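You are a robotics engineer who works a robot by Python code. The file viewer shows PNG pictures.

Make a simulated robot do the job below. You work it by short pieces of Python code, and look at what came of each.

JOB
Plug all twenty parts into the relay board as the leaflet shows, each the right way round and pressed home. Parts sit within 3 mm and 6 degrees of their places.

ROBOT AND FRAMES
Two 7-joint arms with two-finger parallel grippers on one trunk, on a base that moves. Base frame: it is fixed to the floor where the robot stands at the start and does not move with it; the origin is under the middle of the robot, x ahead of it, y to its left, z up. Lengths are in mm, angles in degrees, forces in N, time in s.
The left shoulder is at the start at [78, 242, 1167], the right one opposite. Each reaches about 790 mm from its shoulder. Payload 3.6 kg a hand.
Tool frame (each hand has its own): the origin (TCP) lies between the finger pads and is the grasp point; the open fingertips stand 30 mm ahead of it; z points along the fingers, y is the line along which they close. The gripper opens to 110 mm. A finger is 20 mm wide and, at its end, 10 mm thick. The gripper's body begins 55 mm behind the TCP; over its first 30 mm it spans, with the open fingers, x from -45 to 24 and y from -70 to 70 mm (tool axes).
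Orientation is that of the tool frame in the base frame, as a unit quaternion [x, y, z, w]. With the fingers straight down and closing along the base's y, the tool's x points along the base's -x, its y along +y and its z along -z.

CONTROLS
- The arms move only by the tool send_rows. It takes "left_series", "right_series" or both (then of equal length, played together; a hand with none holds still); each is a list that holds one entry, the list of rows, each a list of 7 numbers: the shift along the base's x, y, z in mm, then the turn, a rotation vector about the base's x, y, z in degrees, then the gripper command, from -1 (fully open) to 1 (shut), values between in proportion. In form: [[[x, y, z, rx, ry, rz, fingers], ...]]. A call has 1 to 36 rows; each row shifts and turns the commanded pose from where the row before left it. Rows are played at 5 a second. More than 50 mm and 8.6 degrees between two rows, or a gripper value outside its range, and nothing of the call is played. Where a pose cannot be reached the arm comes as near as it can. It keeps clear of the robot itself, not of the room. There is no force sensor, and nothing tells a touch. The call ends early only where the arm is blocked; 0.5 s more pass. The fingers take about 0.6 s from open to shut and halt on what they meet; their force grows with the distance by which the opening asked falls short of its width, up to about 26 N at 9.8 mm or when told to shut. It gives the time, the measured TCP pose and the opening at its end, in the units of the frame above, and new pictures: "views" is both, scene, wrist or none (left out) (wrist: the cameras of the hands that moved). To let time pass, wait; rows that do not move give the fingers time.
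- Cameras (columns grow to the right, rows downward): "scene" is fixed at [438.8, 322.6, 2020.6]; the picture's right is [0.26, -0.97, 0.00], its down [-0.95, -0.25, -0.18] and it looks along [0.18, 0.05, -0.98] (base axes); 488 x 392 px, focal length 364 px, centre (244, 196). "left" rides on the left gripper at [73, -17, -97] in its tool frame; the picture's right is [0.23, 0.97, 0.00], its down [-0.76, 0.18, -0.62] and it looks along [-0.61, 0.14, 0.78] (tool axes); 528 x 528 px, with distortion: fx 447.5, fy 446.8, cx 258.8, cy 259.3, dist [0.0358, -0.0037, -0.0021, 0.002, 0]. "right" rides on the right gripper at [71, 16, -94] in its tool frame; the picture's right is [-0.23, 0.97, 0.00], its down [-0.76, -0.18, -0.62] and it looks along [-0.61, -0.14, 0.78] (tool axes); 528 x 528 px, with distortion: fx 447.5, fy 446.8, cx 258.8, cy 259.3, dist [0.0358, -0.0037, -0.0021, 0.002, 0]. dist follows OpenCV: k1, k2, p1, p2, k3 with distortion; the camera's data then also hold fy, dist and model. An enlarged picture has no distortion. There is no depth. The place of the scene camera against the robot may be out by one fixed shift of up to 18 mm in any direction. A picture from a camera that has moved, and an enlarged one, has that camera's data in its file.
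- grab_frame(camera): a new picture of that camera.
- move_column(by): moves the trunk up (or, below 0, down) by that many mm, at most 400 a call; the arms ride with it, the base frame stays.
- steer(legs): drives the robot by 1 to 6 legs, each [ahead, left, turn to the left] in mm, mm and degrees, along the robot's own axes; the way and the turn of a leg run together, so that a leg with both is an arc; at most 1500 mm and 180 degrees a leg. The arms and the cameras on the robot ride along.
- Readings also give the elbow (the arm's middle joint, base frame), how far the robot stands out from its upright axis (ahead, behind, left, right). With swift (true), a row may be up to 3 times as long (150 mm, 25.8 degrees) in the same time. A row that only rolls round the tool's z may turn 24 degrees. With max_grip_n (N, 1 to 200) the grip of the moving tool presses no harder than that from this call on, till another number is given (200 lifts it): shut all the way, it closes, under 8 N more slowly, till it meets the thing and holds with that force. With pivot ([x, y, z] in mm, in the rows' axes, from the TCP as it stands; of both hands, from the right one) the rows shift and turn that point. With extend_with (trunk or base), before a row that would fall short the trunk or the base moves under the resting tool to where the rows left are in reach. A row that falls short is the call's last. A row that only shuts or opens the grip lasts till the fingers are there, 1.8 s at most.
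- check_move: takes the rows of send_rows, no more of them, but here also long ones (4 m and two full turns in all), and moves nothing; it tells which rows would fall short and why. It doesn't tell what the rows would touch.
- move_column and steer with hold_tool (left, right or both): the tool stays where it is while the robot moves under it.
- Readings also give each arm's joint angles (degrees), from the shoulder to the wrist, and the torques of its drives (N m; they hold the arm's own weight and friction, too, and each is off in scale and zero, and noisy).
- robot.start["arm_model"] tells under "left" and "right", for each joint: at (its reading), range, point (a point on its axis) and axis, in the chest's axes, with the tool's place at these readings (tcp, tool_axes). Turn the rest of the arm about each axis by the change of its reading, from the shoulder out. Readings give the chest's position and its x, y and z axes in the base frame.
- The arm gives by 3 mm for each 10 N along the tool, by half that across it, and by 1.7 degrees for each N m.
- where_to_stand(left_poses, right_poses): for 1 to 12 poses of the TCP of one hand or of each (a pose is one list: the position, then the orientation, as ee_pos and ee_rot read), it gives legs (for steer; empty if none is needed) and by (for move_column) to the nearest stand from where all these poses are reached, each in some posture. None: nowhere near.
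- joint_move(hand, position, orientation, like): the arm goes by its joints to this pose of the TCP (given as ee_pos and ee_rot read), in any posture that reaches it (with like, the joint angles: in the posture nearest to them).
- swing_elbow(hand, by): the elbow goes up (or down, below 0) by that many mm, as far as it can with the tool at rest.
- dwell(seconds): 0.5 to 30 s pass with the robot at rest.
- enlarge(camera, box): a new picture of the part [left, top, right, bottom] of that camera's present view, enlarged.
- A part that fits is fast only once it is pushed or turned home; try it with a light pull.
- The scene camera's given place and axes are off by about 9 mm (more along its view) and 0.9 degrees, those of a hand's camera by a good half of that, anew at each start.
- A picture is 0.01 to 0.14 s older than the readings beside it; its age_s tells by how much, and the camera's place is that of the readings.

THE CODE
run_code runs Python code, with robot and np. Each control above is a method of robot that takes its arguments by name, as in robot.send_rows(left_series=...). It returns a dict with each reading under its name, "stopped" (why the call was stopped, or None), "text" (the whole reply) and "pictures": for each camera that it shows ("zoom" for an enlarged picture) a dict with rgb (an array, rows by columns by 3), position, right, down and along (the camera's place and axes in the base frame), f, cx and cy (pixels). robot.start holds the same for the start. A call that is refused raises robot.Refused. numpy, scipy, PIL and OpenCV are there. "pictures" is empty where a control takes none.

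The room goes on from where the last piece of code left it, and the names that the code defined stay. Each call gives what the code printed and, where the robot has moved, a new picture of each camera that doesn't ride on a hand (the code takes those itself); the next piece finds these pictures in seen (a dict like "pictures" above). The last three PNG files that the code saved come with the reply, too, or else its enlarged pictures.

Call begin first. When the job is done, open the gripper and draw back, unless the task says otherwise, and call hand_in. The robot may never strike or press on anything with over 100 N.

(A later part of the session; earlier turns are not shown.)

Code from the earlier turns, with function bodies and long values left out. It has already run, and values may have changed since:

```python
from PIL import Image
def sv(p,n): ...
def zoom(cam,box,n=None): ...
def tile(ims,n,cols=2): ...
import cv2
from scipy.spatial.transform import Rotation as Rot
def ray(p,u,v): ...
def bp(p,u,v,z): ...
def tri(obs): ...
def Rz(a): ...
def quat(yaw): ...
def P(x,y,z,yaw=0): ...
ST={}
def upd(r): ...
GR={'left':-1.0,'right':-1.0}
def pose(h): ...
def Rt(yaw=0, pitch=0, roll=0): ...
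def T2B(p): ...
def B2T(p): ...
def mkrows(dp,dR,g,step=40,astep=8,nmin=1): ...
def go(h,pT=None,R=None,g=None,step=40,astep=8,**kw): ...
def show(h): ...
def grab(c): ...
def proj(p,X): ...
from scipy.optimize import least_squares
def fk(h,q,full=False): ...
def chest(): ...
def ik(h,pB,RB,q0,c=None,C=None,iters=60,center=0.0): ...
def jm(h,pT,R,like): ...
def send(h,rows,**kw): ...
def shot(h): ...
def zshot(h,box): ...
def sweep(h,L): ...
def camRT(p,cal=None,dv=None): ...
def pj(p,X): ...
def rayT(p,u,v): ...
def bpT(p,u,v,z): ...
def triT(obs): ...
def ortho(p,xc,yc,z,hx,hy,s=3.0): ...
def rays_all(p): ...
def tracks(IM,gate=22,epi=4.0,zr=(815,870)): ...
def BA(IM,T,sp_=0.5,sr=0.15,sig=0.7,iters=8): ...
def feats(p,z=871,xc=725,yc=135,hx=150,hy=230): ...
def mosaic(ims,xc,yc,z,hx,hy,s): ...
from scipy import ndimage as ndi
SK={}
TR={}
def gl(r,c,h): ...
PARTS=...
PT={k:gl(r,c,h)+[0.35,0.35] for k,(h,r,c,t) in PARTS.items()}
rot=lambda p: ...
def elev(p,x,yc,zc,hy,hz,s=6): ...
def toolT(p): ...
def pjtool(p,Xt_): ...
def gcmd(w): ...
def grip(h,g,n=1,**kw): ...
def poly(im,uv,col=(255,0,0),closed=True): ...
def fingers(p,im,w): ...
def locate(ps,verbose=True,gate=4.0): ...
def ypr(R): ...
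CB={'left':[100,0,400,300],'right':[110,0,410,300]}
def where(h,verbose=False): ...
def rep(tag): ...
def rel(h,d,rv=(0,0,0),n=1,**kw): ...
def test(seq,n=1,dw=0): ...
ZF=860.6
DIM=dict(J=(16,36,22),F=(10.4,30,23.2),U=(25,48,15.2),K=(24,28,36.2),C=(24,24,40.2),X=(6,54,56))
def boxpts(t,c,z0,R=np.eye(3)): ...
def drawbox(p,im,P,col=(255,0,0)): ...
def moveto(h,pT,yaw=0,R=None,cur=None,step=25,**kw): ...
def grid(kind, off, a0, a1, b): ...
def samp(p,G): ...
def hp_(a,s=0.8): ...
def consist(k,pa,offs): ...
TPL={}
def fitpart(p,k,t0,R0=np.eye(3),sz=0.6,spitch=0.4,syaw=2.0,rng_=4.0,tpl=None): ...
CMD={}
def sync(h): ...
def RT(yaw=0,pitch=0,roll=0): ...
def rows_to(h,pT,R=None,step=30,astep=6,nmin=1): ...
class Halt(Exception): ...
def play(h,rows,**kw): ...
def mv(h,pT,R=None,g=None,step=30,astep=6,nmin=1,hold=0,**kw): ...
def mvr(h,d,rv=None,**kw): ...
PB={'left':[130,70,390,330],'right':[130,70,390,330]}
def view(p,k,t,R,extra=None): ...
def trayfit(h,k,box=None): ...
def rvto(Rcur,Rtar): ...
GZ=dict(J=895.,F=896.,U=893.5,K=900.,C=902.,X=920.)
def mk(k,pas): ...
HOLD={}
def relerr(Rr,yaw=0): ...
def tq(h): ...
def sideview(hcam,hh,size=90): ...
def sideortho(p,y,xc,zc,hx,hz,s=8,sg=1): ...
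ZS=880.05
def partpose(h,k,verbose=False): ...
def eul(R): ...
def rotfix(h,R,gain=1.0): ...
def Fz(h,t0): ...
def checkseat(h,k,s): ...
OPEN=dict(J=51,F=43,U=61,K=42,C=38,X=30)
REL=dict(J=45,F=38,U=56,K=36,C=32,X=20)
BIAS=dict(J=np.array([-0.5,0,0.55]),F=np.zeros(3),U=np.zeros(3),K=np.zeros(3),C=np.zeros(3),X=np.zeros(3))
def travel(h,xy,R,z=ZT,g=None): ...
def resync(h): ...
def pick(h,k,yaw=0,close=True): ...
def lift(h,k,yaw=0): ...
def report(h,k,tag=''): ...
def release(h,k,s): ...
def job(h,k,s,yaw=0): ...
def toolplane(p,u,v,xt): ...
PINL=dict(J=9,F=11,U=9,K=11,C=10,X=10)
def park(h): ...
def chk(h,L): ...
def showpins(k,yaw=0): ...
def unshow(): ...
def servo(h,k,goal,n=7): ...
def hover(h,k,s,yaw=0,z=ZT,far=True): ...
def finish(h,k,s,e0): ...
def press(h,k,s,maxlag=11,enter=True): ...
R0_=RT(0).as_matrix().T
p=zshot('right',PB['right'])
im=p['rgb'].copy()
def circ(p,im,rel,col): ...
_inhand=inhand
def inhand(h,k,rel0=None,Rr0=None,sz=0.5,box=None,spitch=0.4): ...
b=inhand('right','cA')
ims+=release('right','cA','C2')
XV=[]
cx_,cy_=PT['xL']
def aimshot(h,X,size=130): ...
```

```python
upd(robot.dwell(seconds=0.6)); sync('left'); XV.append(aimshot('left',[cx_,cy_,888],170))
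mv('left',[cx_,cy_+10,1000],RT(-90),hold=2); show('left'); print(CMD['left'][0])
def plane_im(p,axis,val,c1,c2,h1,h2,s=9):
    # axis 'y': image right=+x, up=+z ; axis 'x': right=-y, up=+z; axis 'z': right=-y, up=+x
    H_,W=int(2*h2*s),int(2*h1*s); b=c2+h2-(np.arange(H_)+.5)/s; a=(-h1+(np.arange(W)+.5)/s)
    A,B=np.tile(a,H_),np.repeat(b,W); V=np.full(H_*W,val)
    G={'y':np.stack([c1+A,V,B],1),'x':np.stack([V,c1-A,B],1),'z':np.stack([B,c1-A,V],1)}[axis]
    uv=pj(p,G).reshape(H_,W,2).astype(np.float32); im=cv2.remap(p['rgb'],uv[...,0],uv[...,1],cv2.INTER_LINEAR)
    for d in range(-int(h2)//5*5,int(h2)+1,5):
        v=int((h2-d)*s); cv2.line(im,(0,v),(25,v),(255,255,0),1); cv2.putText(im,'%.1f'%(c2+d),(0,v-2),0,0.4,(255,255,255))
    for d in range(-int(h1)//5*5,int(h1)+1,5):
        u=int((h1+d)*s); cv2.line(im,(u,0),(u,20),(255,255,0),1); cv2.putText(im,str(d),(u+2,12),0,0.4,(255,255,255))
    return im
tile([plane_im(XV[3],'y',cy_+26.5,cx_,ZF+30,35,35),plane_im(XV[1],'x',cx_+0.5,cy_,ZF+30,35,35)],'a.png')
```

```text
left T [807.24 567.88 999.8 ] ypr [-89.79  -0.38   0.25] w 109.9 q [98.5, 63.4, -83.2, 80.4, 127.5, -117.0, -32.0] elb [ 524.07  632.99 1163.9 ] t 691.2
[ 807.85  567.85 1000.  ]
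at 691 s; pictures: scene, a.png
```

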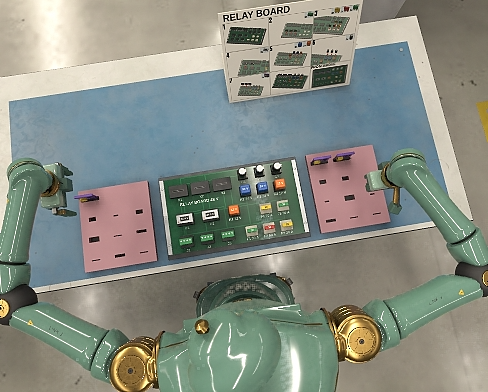

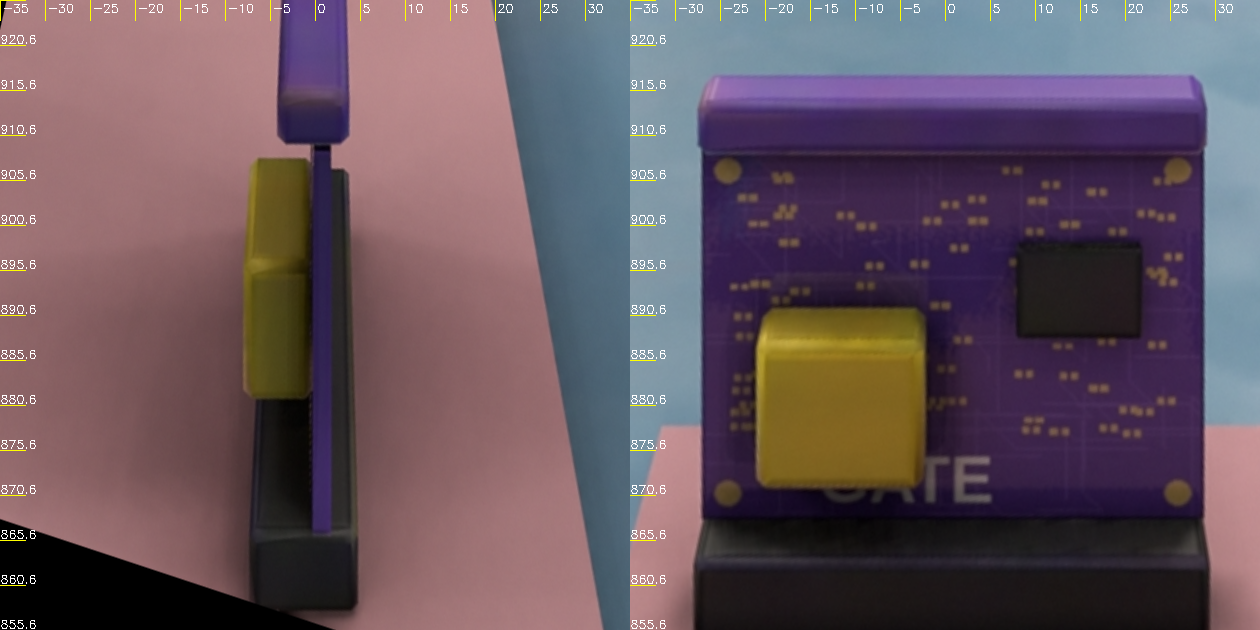

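```python
from scipy.spatial import ConvexHull
def cbox(cx,hx,hy,z0,z1,c=1.0):
    V=[]
    for sx in(-1,1):
        for sy in(-1,1):
            for sz,z in((-1,z0),(1,z1)):
                V+=[[cx+sx*hx,sy*(hy-c),z-sz*c],[cx+sx*(hx-c),sy*hy,z-sz*c],[cx+sx*(hx-c),sy*(hy-c),z]]
    return np.array(V)
def shape(s): return [cbox(*s[0:5]),cbox(*s[5:10])]
SH=np.array([1.0,4,28,48,55, 0,6,28,0,8.])
def edges(p,Vs,t,R,rng_=1.5,skip=None,which=(0,1)):
    if 'sm' not in p: p['sm']=cv2.GaussianBlur(p['rgb'].astype(np.float32),(0,0),0.8)
    sc=p['f']/np.linalg.norm(t-camRT(p)[1]); out=[]
    for bi in which:
        V=Vs[bi]; uv=pj(p,V@R.T+t); hv=ConvexHull(uv).vertices
        for a,b in zip(hv,np.roll(hv,-1)):
            L=np.linalg.norm(uv[b]-uv[a])
            if L<2.2*sc: continue
            d=(uv[b]-uv[a])/L; n=np.array([d[1],-d[0]]); m=int(np.clip(L/sc/2.5,4,14))
            for f in (np.arange(m)+.5)/m*0.8+0.1:
                c=uv[a]*(1-f)+uv[b]*f; ss=np.arange(-rng_*sc-2,rng_*sc+2,0.5); pts=c+ss[:,None]*n
                if (pts<1).any() or (pts>526).any(): continue
                col=np.stack([ndi.map_coordinates(p['sm'][...,j],[pts[:,1],pts[:,0]],order=1) for j in range(3)],1)
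                ch=col/(col.sum(1,keepdims=True)+30)
                sig=(ch[:,2]+0.3*ch[:,0]-1.3*ch[:,1]) if bi==0 else -np.log(col.sum(1)+30)*0.15
                g=-(sig[4:]-sig[:-4]); j=g.argmax()
                if g[j]<(0.045 if bi==0 else 0.035) or j in(0,len(g)-1): continue
                w=np.maximum(g-0.6*g[j],0)*(abs(np.arange(len(g))-j)<5); s0=(w*ss[2:-2]).sum()/w.sum()
                out.append((bi,a,b,f,n,c+s0*n,sc))
    return out
def eres(p,Vs,t,R,E):
    uv=[pj(p,V@R.T+t) for V in Vs]
    return np.array([((uv[bi][a]*(1-f)+uv[bi][b]*f)-q)@n/sc for bi,a,b,f,n,q,sc in E])
def drawcard(p,t,R,E=(),s=None):
    im=p['rgb'].copy()
    for V in shape(SH if s is None else s):
        uv=pj(p,V@R.T+t); poly(im,uv[ConvexHull(uv).vertices])
    for e in E: cv2.circle(im,tuple(int(round(x)) for x in e[5]),1,(0,255,0),-1)
    return im
o=np.r_[PT['xL'],ZF]
VV=XV+[TR['left'][i] for i in (1,2,3,15)]; sig_=[0.55]*4+[0.15]*4
x=np.r_[SH,np.zeros(3*len(VV))]
for rg_ in (2.5,1.5,1.0,0.7):
    EE=[edges(p,shape(x[:10]),o+x[10+3*i:13+3*i],np.eye(3),rg_) for i,p in enumerate(VV)]
    f=lambda x:np.concatenate([eres(p,shape(x[:10]),o+x[10+3*i:13+3*i],np.eye(3),EE[i])/0.2 for i,p in enumerate(VV) if EE[i]]+[x[10:]/np.repeat(sig_,3),(x[:10]-SH)/1.5])
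    x=least_squares(f,x,loss='soft_l1').x
print(x[:10],x[10:].reshape(-1,3),[len(e) for e in EE])
tile([drawcard(p,o+x[10+3*i:13+3*i],np.eye(3),EE[i],x[:10]) for i,p in enumerate(VV)][:6],'a.png',3)
```

```text
[ 1.08  3.88 27.69 48.25 56.48  0.07  5.93 27.79 -0.61  9.6 ] [[ 0.27  0.4   0.77]
 [-0.55 -0.88 -1.16]
 [-0.38  0.04  0.34]
 [-1.29  0.75 -0.54]
 [ 0.12  0.01  0.01]
 [ 0.01 -0.11 -0.02]
 [ 0.05 -0.1   0.  ]
 [-0.08 -0.04  0.04]] [64, 67, 63, 67, 55, 65, 67, 60]
at 691 s; pictures: a.png
```

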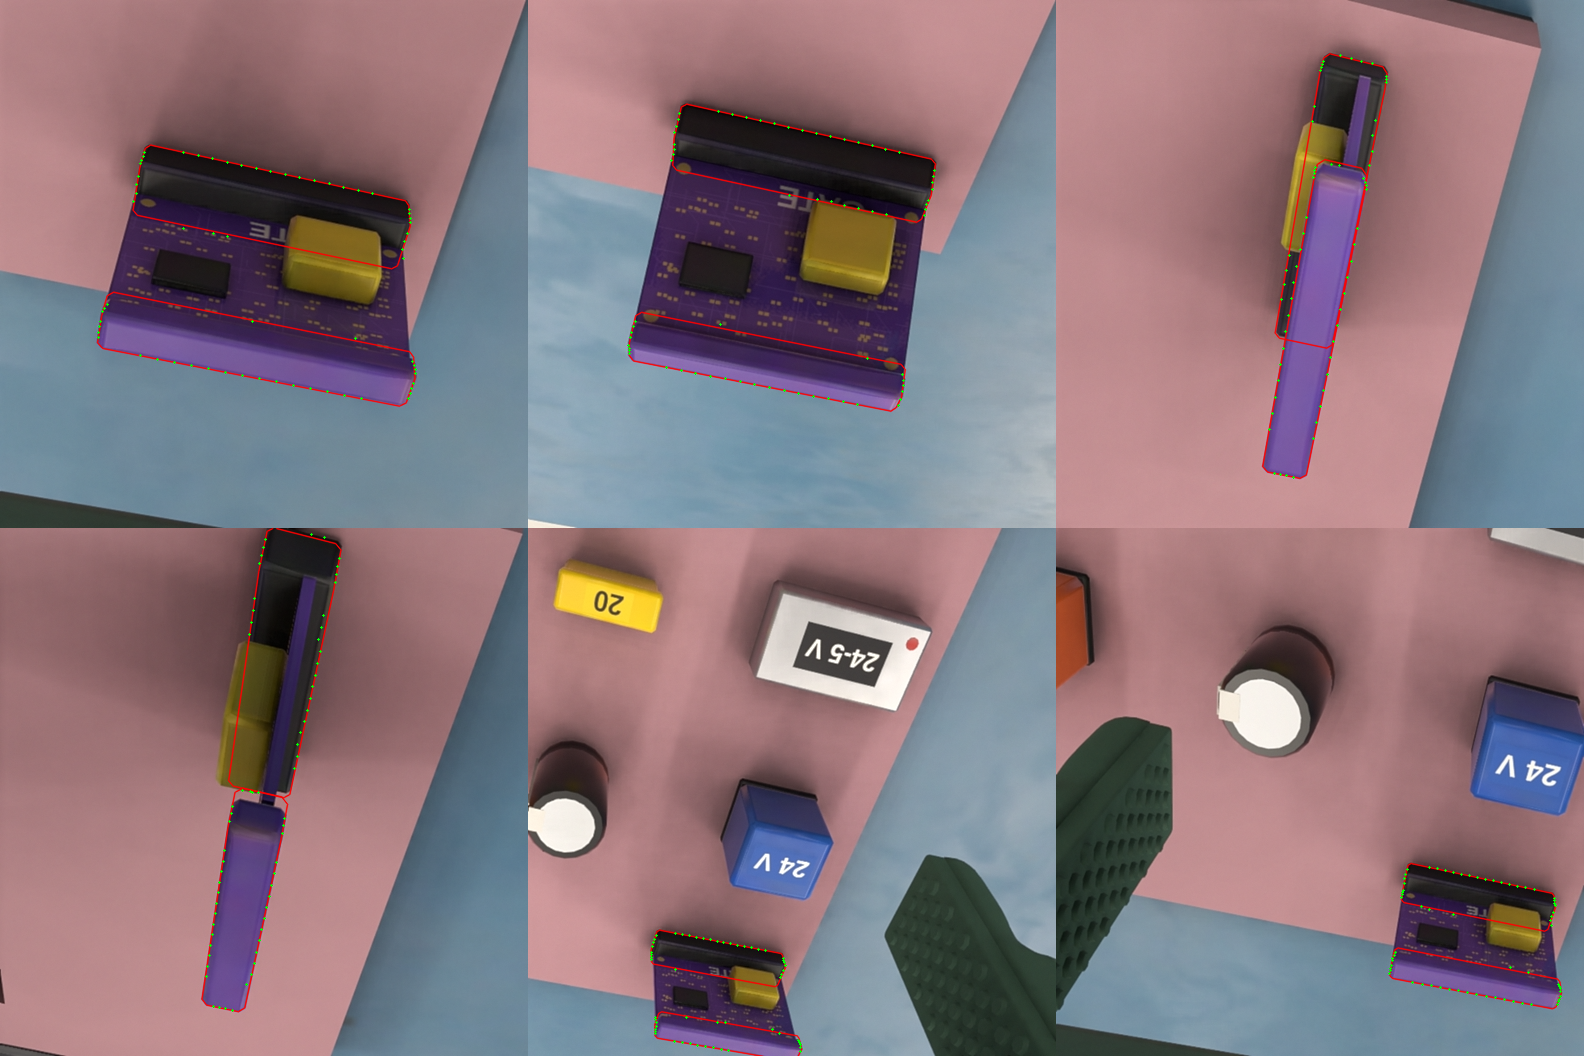

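```python
SH=np.array([1.0,3.9,27.75,50.3,56.45, 0,5.95,27.8,-0.6,8.5]); DIM['X']=(12,56,56.5); GZ['X']=931.; OPEN['X']=26; REL['X']=20
def fitcard(p,t0,R0=np.eye(3),sz=0.6,stilt=0.3,which=(0,1),rgs=(3,1.5,0.8,0.6)):
    Vs=shape(SH); x=np.zeros(6)
    P_=lambda x:(t0+x[:3],cv2.Rodrigues(np.radians(x[3:]))[0]@R0)
    for rg_ in rgs:
        E=edges(p,Vs,*P_(x),rg_,which=which)
        f=lambda x:np.r_[eres(p,Vs,*P_(x),E)/(0.12*max(1,rg_)),x[:2]/5,x[2]/sz,x[3]/0.15,x[4]/stilt,x[5]/1.0]
        x=least_squares(f,x,loss='cauchy').x
    r=eres(p,Vs,*P_(x),E); t,R=P_(x)
    return t,R,[round(float((abs(r)<0.25).mean()),2),round(float((abs(r)<0.25).sum())/40,2)],E
XB={'left':[130,20,400,290],'right':[120,30,390,300]}
def trayfitX(h,k):
    p=zshot(h,XB[h]); o=np.r_[PT[k],ZF]; t,R,q,E=fitcard(p,o,stilt=0.12)
    tt,Rt_=toolT(p); rel_=Rt_.T@(t-tt); Rr=Rt_.T@R
    return o-Rr.T@rel_,Rr.T,q,drawcard(p,t,R,E),t-o
def pickX(h,k,yaw):
    tgt=np.r_[PT[k]+[1,0],GZ['X']]
    travel(h,tgt[:2],RT(yaw),z=1000,g=gcmd(OPEN['X'])); mv(h,np.r_[tgt[:2],962],step=15,hold=1)
    a=trayfitX(h,k); print('hover',a[0]-tgt,ypr(a[1]),a[2],a[4])
    if min(a[2])<0.5 or abs(a[4]).max()>3.5: Image.fromarray(a[3]).save('a.png'); raise Halt('bad fit')
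    e=a[0]-tgt; rv=rvto(a[1],RT(yaw))*0.7
    rows=rows_to(h,CMD[h][0]-[e[0],e[1],3],Rot.from_rotvec(rv,degrees=True)*CMD[h][1])
    rows+=rows_to(h,CMD[h][0]-[0,0,e[2]-3-3],step=8); play(h,rows+[[0,0,0,0,0,0,GR[h]]])
    for i in range(7):
        a=trayfitX(h,k); e=a[0]-tgt; print('  at',e,ypr(a[1]),a[2],a[4])
        if min(a[2])<0.5 or abs(a[4]).max()>3.5: Image.fromarray(a[3]).save('a.png'); raise Halt('bad fit')
        if abs(e[0])<0.45 and abs(e[1])<1.0 and abs(e[2])<1.3: break
        if i<6: mvr(h,-e*[0.7,0.7,0.9],hold=1)
    HOLD[h]=(a[1].T@(np.r_[PT[k],ZF]-a[0]),a[1].T); print(HOLD[h][0]); return [a[3]]
print(chk('left',[([809,558,1040],RT(-90)),([787,273,1040],RT(-90)),([787,273,940],RT(-90))]))
print(chk('right',[([809,-267,1040],RT(90)),([809,-267,930],RT(90)),([809,-267,1040],RT(90)),([787,203,1040],RT(90)),([787,203,940],RT(90))]))
ims=pickX('left','xL',-90); Image.fromarray(ims[0]).resize((1056,1056),Image.BICUBIC).save('a.png')
```

```text
every row is in reach
every row is in reach
hover [-1.13  1.35 28.62] [-89.76  -0.26   0.11] [0.88, 1.27] [ 0.85 -0.09  1.04]
  at [ 1.16 -1.82  3.27] [-90.25  -0.07  -0.42] [0.68, 1.07] [ 0.96 -0.42  0.11]
  at [ 1.05  0.61 -0.04] [-90.21  -0.11  -0.38] [0.71, 1.15] [-0.03  0.16 -0.35]
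  at [-0.58 -0.25  0.47] [-90.22  -0.15  -0.35] [0.82, 1.25] [ 0.34  0.99 -0.01]
  at [ 0.28 -0.02  0.39] [-90.18  -0.09  -0.44] [0.74, 1.2] [-0.02  1.52  0.18]
[ 0.56 -1.39 70.78]
at 697 s; pictures: scene, a.png
```

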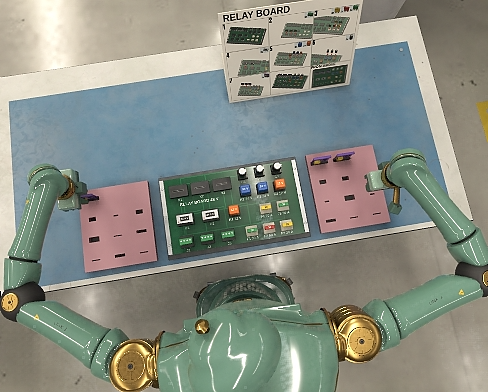

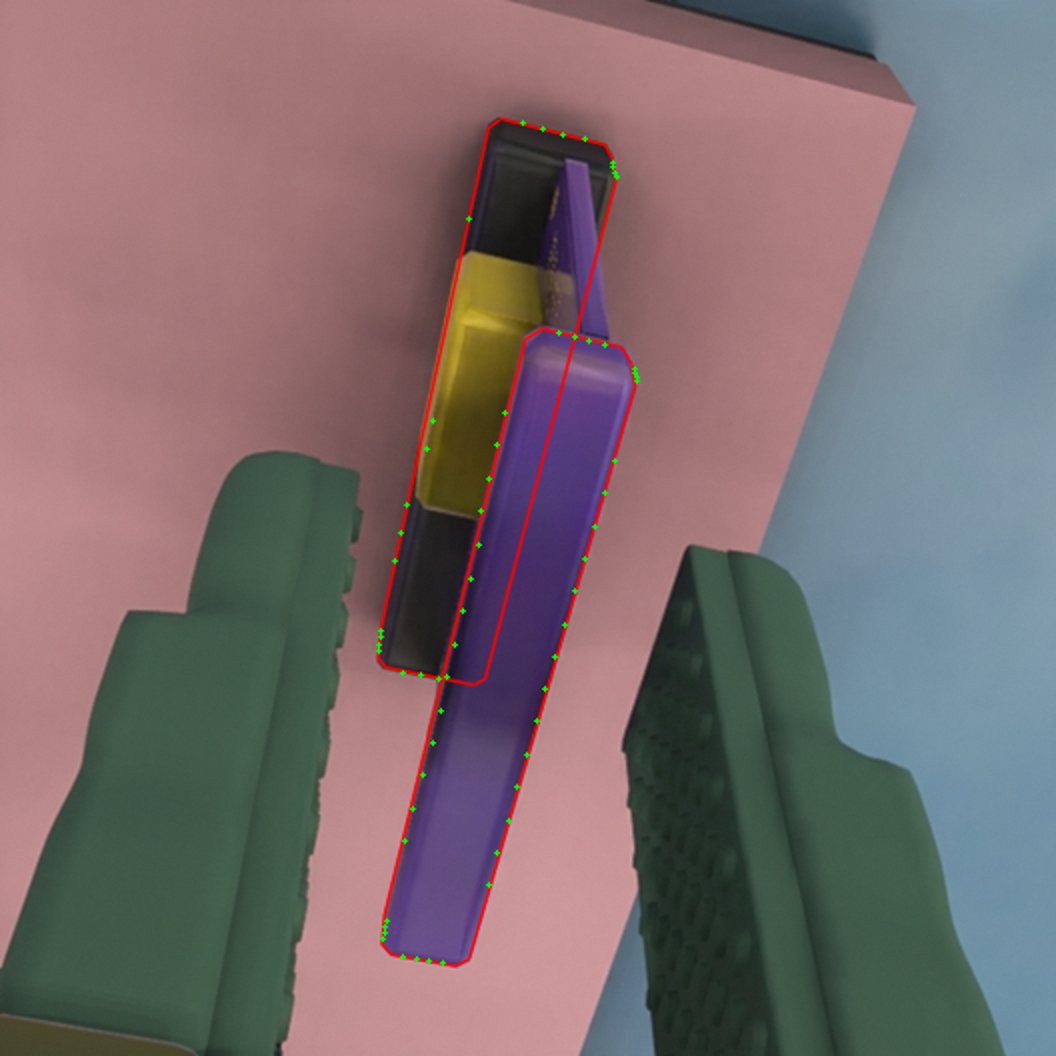

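```python
_inhand2=inhand
def inhand(h,k,rel0=None,Rr0=None,sz=0.5,box=None,spitch=0.4,which=(0,)):
    if PARTS[k][3]!='X': return _inhand2(h,k,rel0,Rr0,sz,box,spitch)
    p=zshot(h,XB[h]); tt,Rt_=toolT(p); rel0,Rr0=HOLD[h]
    t,R,q,E=fitcard(p,tt+Rt_@rel0,Rt_@Rr0,sz=0.4,stilt=1.0 if 1 in which else 0.05,which=which,rgs=(1.5,0.8,0.6))
    return Rt_.T@(t-tt),Rt_.T@R,[q[0]+0.2],drawcard(p,t,R,E)
def liftX(h,k,yaw):
    grip(h,1.0,1); upd(robot.dwell(seconds=0.5)); print('  width',ST[h+'_width'])
    play(h,rows_to(h,CMD[h][0]+[0,0,12],step=4)+rows_to(h,CMD[h][0]+[0,0,16],step=8)+[[0,0,0,0,0,0,1.]])
    b=inhand(h,k,which=(0,1)); print('  in hand',b[0],'was',HOLD[h][0],relerr(b[1],yaw),b[2],'w',ST[h+'_width']); return b
b=liftX('left','xL',-90); ims=[b[3]]
HOLD['left']=(b[0],b[1])
ims.append(showpins('xL',-90)); 
tt=B2T(pose('left')[0]); ims.append(zshot('right',[150,150,330,330])['rgb'][::-1,::-1])
ims.append(showpins('xL',0)); tile(ims,'a.png',2)
```

```text
width 7.1
  in hand [ 0.53 -1.97 70.79] was [ 0.56 -1.39 70.78] [-0.28  0.92  0.35] [1.05] w 7.1
at 713 s; pictures: scene, a.png
```

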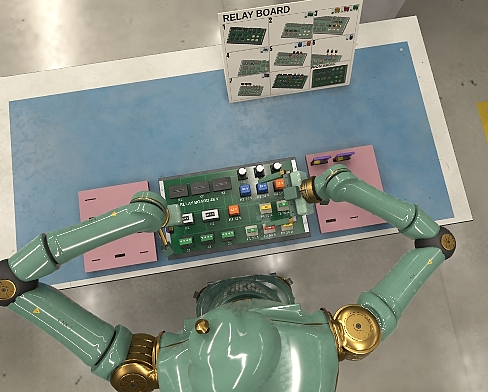

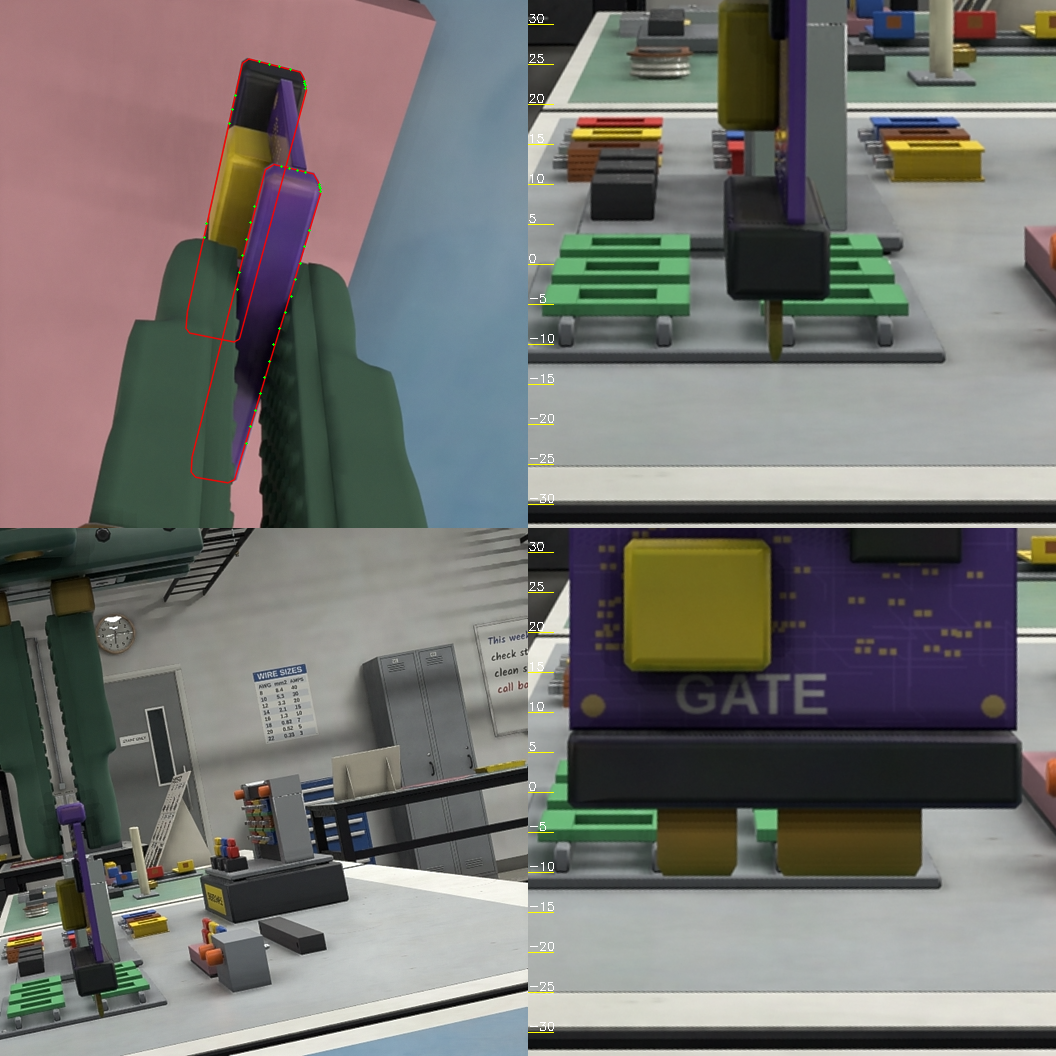

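```python
PINL['X']=9.3; unshow()
_checkseat=checkseat
def checkseat(h,k,s):
    if PARTS[k][3]!='X': return _checkseat(h,k,s)
    p=zshot(h,CB[h]); ok=locate([p],False) is not None; o=np.r_[SK[s],ZS]
    t,R,q,E=fitcard(p,o,sz=2,stilt=0.1,which=(0,)); print('SEAT',k,s,t-o,eul(R),q,ok); return drawcard(p,o,np.eye(3),E)
_view=view
def view(p,k,t,R,extra=None): return drawcard(p,t,R) if PARTS[k][3]=='X' else _view(p,k,t,R)
travel('left',[700,290],RT(-90),z=1060)
b=inhand('left','xL'); print(b[0],relerr(b[1],-90),b[2])
ims=hover('left','xL','X1',z=1040); tile(ims+[b[3]],'a.png')
```

```text
[ 0.5  -1.92 70.68] [-0.51  0.92  0.36] [0.77]
locate: 127/135 in, dv [-0.03 -0.07  0.05  0.6  -0.33  0.5 ]
  first [-1.48 -0.99  5.66] [ 0.27 -0.17 -0.06]
  servo [0.33 0.5  2.14] [-0.26 -0.09 -0.11] True
  servo [ 1.13  0.49 -0.06] [-0.25 -0.06 -0.04] True
  servo [0.42 0.34 0.46] [-0.26 -0.18 -0.04] True
  mean error [0.14 0.11 0.75] 3
at 726 s; pictures: scene, a.png
```

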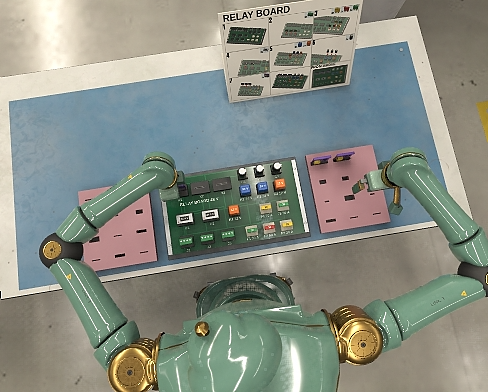

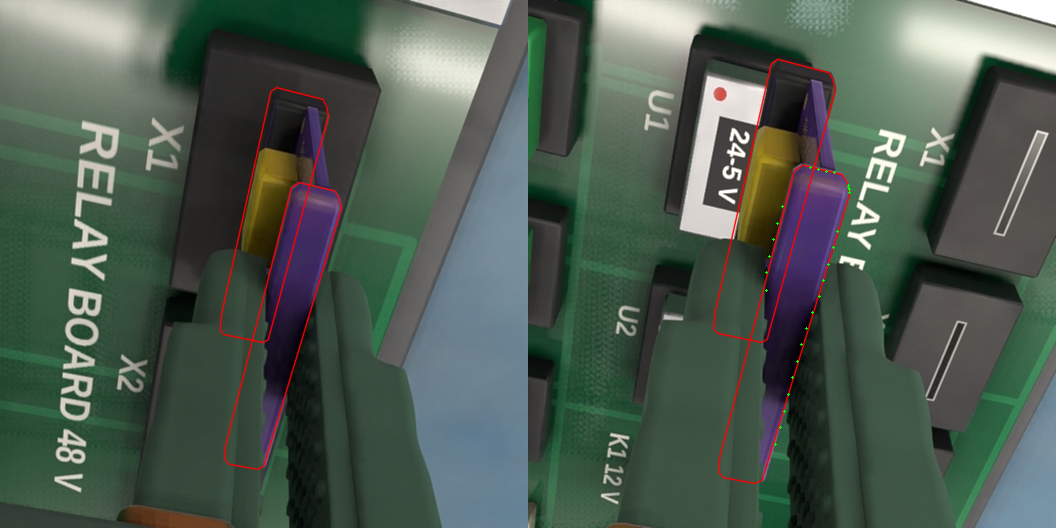

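```python
press('left','xL','X1'); b=inhand('left','xL'); ims=[b[3]]+release('left','xL','X1'); tile(ims,'a.png',2)
```

```text
enter cmd 4.8 true [-0.47  0.02  7.59] [-0.26 -0.12 -0.08] True F [ 3. -2. -7.] w 7.1
   push cmd 1.3 true [0.12 0.29 6.15] [-0.27 -0.14  0.09] True F [  6.  -3. -12.] w 7.1
   push cmd -2.2 true [0.94 0.21 4.68] [-0.24 -0.18  0.05] True F [  6.  -4. -17.] w 7.2
   push cmd -4.7 true [0.92 0.23 0.78] [-0.24 -0.26  0.  ] True F [  4.  -3. -14.] w 7.2
   home cmd -6.7 true [0.93 0.25 0.84] [-0.22 -0.2   0.01] True F [  4.  -3. -15.] w 7.2
   slip [-0.01  0.05 -0.1 ] [0.9099999999999999]
   pull cmd 2.8 true [0.8  0.25 0.89] [-0.25 -0.01  0.07] True F [ 4. -4.  0.] w 7.2
SEAT xL X1 [0.3  0.12 1.15] [-0.03 -0.02 -0.02] [0.63, 0.6] True
at 733 s; pictures: scene, a.png
```

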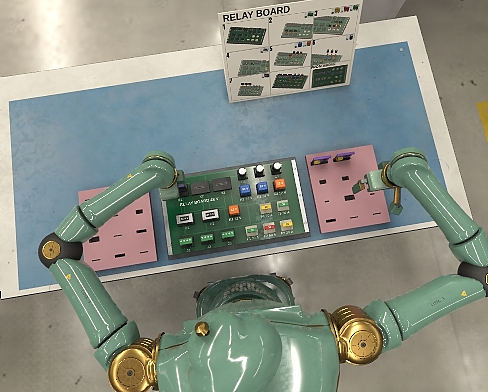

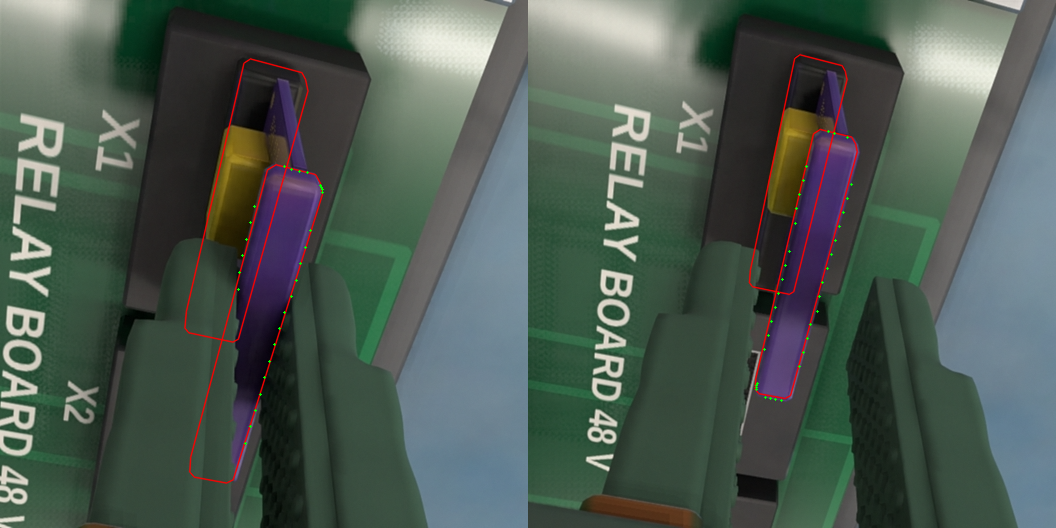

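```python
travel('left',[700,480],RT(-90),z=1030); mv('left',[660,470,1030],RT(0))
ims=pickX('right','xA',90); b=liftX('right','xA',90); tile(ims+[b[3]],'a.png')
```

```text
hover [-0.43 -0.8  33.4 ] [90.09  0.25  0.1 ] [0.83, 1.2] [ 0.36 -0.82 -0.03]
  at [0.27 0.01 2.8 ] [89.88 -0.27 -0.04] [0.93, 1.35] [ 0.15 -0.63  1.02]
  at [0.13 0.3  0.27] [89.82 -0.3  -0.06] [0.89, 1.27] [ 0.53 -0.76  1.01]
[ 0.22  1.5  70.66]
  width 7.1
  in hand [ 0.61  1.51 70.74] was [ 0.22  1.5  70.66] [0.44 0.03 0.09] [0.8700000000000001] w 7.1
at 747 s; pictures: scene, a.png
```

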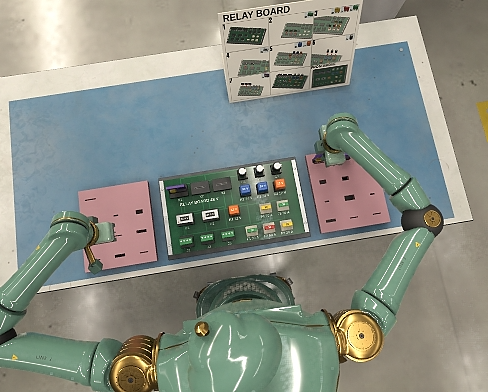

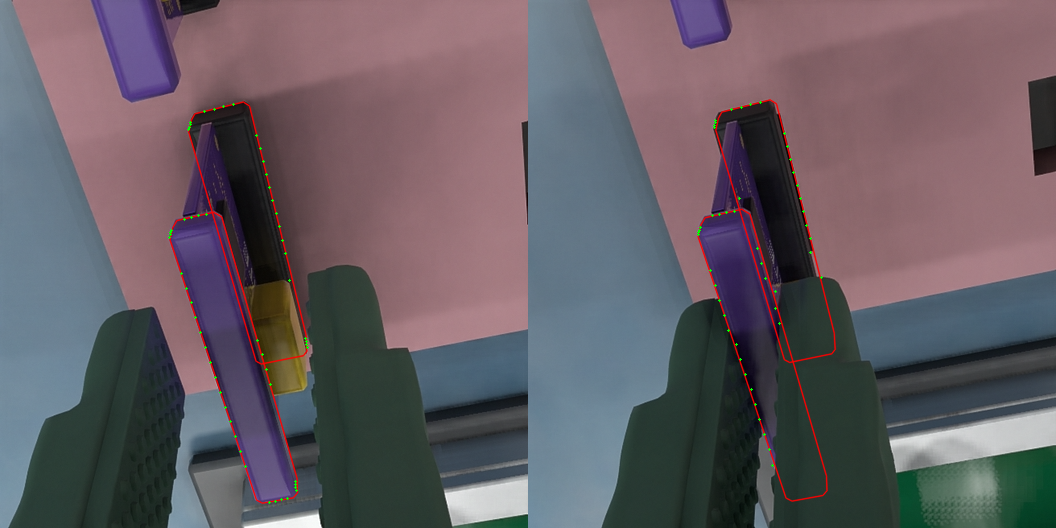

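```python
HOLD['right']=(b[0]*[0.75,1,1],RT(90).as_matrix().T@Rz(0.2))
ims=hover('right','xA','X2',z=1040); press('right','xA','X2'); b=inhand('right','xA'); ims+=[b[3]]+release('right','xA','X2'); tile(ims,'a.png',3)
```

```text
locate: 108/125 in, dv [ 0.03 -0.02  0.07  0.07  0.34  0.19]
  first [ 0.03 -1.46 11.92] [ 0.01 -0.27  0.23]
  servo [1.09 0.54 1.04] [ 0.09 -0.25  0.15] True
  servo [-0.55  0.08 -0.71] [ 0.07 -0.15  0.18] True
  servo [-0.05 -0.88  0.79] [ 0.06 -0.25  0.18] True
  servo [ 0.03 -0.24 -0.6 ] [ 0.05 -0.25  0.2 ] True
  mean error [ 0.01 -0.06 -0.15] 4
   enter cmd 4.8 true [-0.72  0.26  8.06] [ 0.05 -0.18  0.16] True F [ 2.  3. -8.] w 7.1
   push cmd 1.3 true [-0.65 -0.03  6.39] [ 0.08 -0.2   0.08] True F [  2.   3. -11.] w 7.1
   push cmd -2.2 true [-0.59 -0.04  5.5 ] [ 0.06 -0.32  0.11] True F [  1.   1. -16.] w 7.1
   push cmd -4.7 true [-0.26  0.03  1.29] [ 0.05 -0.09 -0.23] True F [ -0.   3. -16.] w 7.1
   push cmd -7.2 true [-0.28  0.03  1.28] [ 0.04 -0.22 -0.15] True F [  0.   3. -18.] w 7.1
   push cmd -9.7 true [-0.21  0.07  1.23] [ 0.06 -0.1  -0.1 ] True F [ -2.  -1. -20.] w 7.1
   push cmd -12.2 true [-0.2   0.26  1.2 ] [ 0.06 -0.31  0.1 ] True F [ -4.  -3. -27.] w 7.1
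Traceback (most recent call last):
  File "code75", line 3, in <module>
    ims=hover('right','xA','X2',z=1040); press('right','xA','X2'); b=inhand('right','xA'); ims+=[b[3]]+release('right','xA','X2'); tile(ims,'a.png',3)
                                         ~~~~~^^^^^^^^^^^^^^^^^^^
  File "code59", line 23, in press
    if e[2]-c>maxlag: raise Halt('does not seat')
                      ^^^^^^^^^^^^^^^^^^^^^^^^^^^
Halt: does not seat
at 761 s; pictures: scene, 1356_zoom.png, 1357_zoom.png, 1359_zoom.png
```

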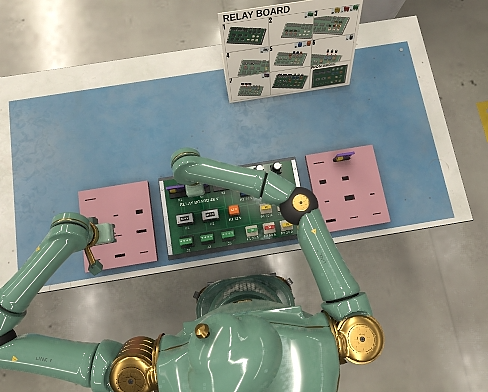

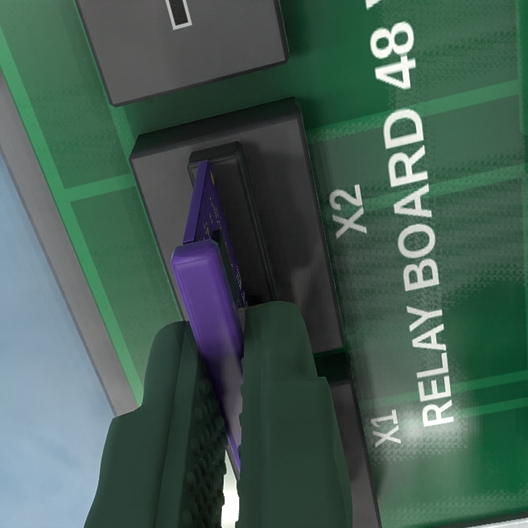

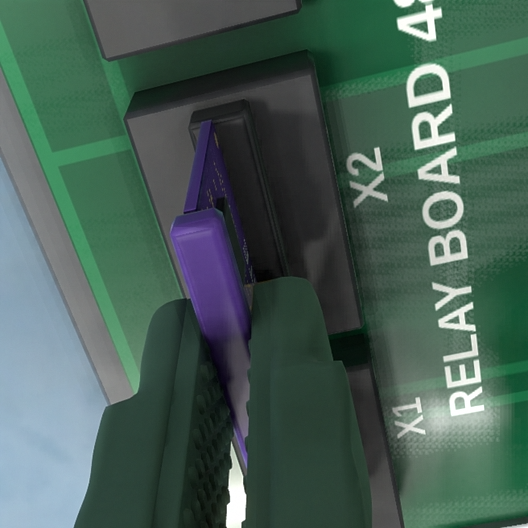

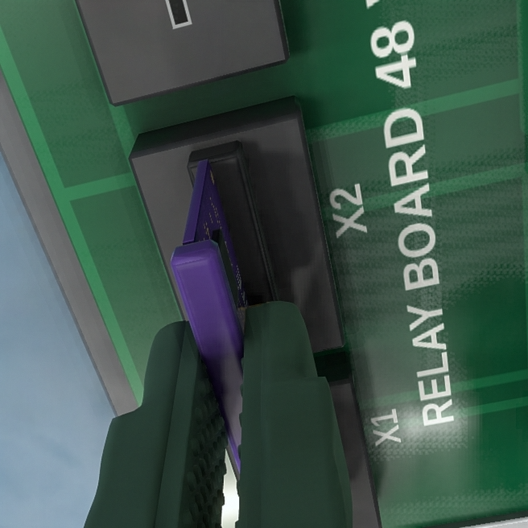

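```python
mvr('right',[0,0,13.4],nmin=4,hold=1); report('right','xA','neutral')
mvr('right',[0,0,2.2],nmin=1,hold=1); e,c,ok=report('right','xA','pull'); b=inhand('right','xA'); print(b[0]-HOLD['right'][0])
mvr('right',[0,0,-2.6],nmin=1,hold=1)
ims=[b[3]]+release('right','xA','X2')
travel('right',[786,130],RT(90),z=1030); mv('right',[700,170,1000],RT(0,-20),g=-1.0,hold=2)
p=zshot('right',CB['right']); locate([p]); z=aimshot('right',[786,238,895],260); z['dv']=p['dv']
ims+=[plane_im(z,'x',785.8-6,238,ZS+15,44,30,6)]; ims.append(z['rgb'][::-1,::-1]); tile(ims,'a.png',2)
```

```text
neutral cmd 1.2 true [-0.22  0.28  1.08] [0.05 0.09 0.08] True F [-1.  1. -0.] w 7.1
   pull cmd 3.4 true [-0.24  0.28  1.07] [0.06 0.13 0.08] True F [-1.  1.  2.] w 7.1
[ 0.16 -0.18 -0.01]
SEAT xA X2 [-0.11  0.2   1.04] [ 0.02 -0.01  0.05] [0.81, 0.75] True
locate: 102/107 in, dv [ 0.03 -0.01  0.   -0.02  0.52 -0.65]
at 772 s; pictures: scene, a.png
```

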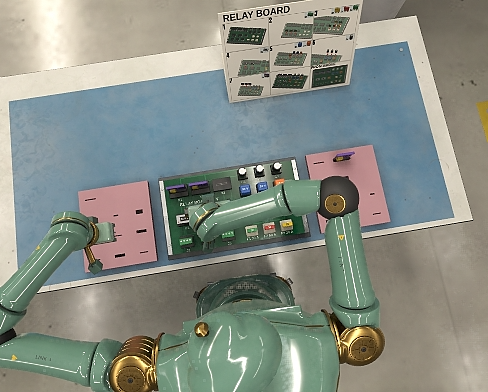

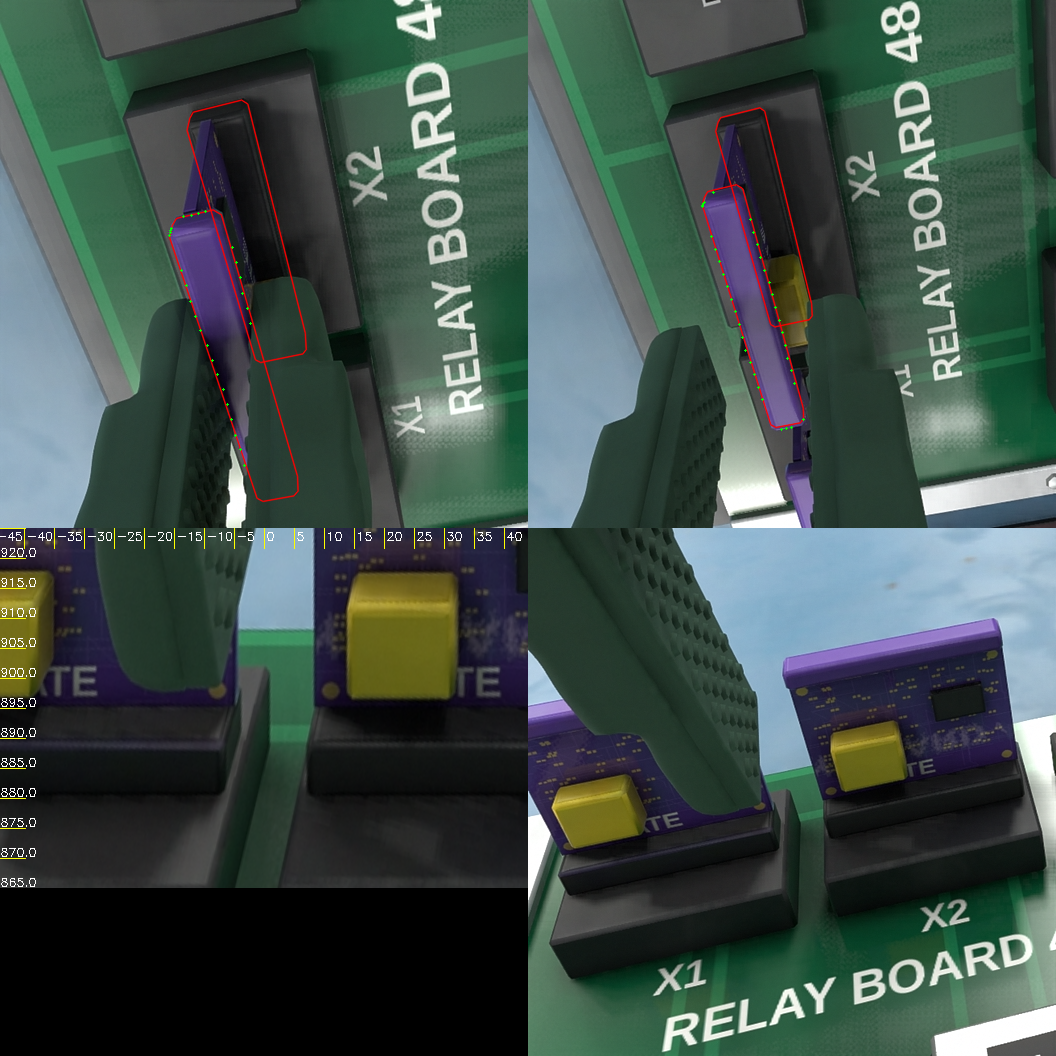

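```python
mv('right',[700,100,1030],RT(0)); 
ims=pickX('right','xB',90); b=liftX('right','xB',90); ims.append(b[3])
print(relerr(b[1],90))
assert abs(relerr(b[1],90)).max()<1.5 and abs(b[0]-HOLD['right'][0]).max()<1.2
BIAS['X']=np.array([0,0,1.0])
HOLD['right']=(np.array([(b[0][0]+HOLD['right'][0][0])/2,b[0][1],b[0][2]+1.0]),b[1])
ims+=hover('right','xB','X3',z=1040); tile(ims,'a.png',3)
```

```text
hover [ 0.47 -0.24 32.79] [90.17 -0.06  0.49] [0.83, 1.2] [ 0.7   0.32 -0.02]
  at [-0.02 -1.17  4.05] [89.89  0.01 -0.08] [0.86, 1.4] [-0.65  0.14  0.66]
  at [0.48 0.04 0.47] [89.89  0.   -0.03] [0.84, 1.32] [-0.2  -0.97  0.03]
  at [ 0.26 -0.56 -0.7 ] [89.85 -0.05 -0.07] [0.77, 1.1] [-0.21 -0.31 -1.2 ]
[-0.64  1.32 69.7 ]
  width 7.1
  in hand [-0.5   0.84 69.88] was [-0.64  1.32 69.7 ] [ 0.16 -0.5   0.1 ] [1.02] w 7.1
[ 0.16 -0.5   0.1 ]
locate: 101/112 in, dv [-0.06  0.01 -0.05 -0.38 -0.1   0.05]
  first [ 0.04 -0.7  11.33] [ 0.12 -0.19 -0.1 ]
  servo [0.01 0.96 0.25] [ 0.15 -0.25 -0.12] True
  servo [ 0.28 -0.03 -0.4 ] [ 0.14 -0.17 -0.04] True
  servo [-0.15 -0.55  0.68] [ 0.12 -0.23 -0.05] True
  mean error [-0.05 -0.18  0.83] 3
at 790 s; pictures: scene, a.png
```

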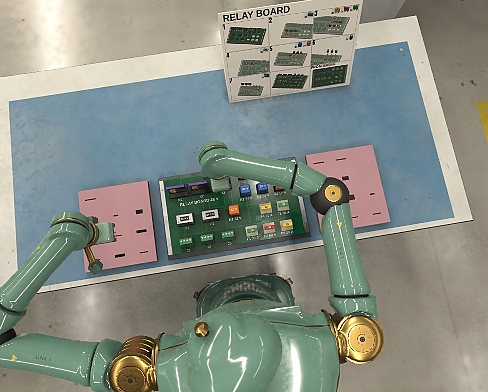

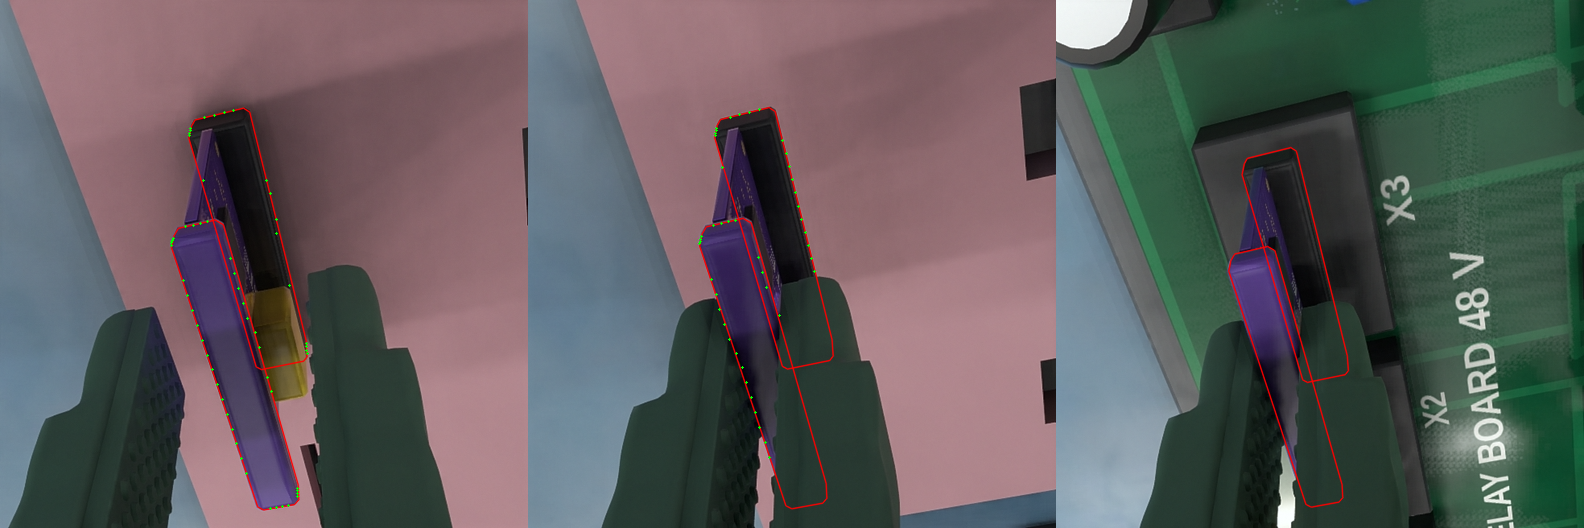

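```python
_inhand3=inhand
def inhand(h,k,*a,**kw):
    sv_=HOLD[h]; HOLD[h]=(sv_[0]-BIAS['X'],sv_[1])
    try: return _inhand3(h,k,*a,**kw)
    finally: HOLD[h]=sv_
PINL['X']=9.0
press('right','xB','X3',maxlag=9.5); b=inhand('right','xB'); ims=[b[3]]+release('right','xB','X3'); tile(ims,'a.png',2)
```

```text
enter cmd 4.5 true [ 0.99 -0.24  7.29] [ 0.12 -0.45  0.07] True F [ 1.  2. -6.] w 7.1
   push cmd 1.0 true [ 1.01 -0.3   5.36] [ 0.15 -0.28  0.2 ] True F [ 0. -0. -8.] w 7.1
   push cmd -2.5 true [ 1.02 -0.26  4.16] [ 0.14 -0.24 -0.01] True F [  1.   2. -14.] w 7.1
   push cmd -5.0 true [0.98 0.02 0.39] [ 0.17 -0.21  0.04] True F [  0.   1. -13.] w 7.1
   home cmd -7.0 true [ 0.96 -0.02 -0.25] [ 0.17 -0.32  0.07] True F [  2.   1. -16.] w 7.1
   home cmd -9.0 true [ 0.95  0.01 -0.4 ] [ 0.17 -0.42  0.01] True F [  1.   0. -18.] w 7.1
   slip [ 0.12  0.16 -0.12] [0.8500000000000001]
   pull cmd 1.6 true [ 0.69 -0.   -0.35] [ 0.14 -0.35 -0.07] True F [-0. -2.  2.] w 7.1
SEAT xB X3 [ 0.15 -0.05  0.95] [0.18 0.   0.01] [0.82, 0.8] True
at 798 s; pictures: scene, a.png
```

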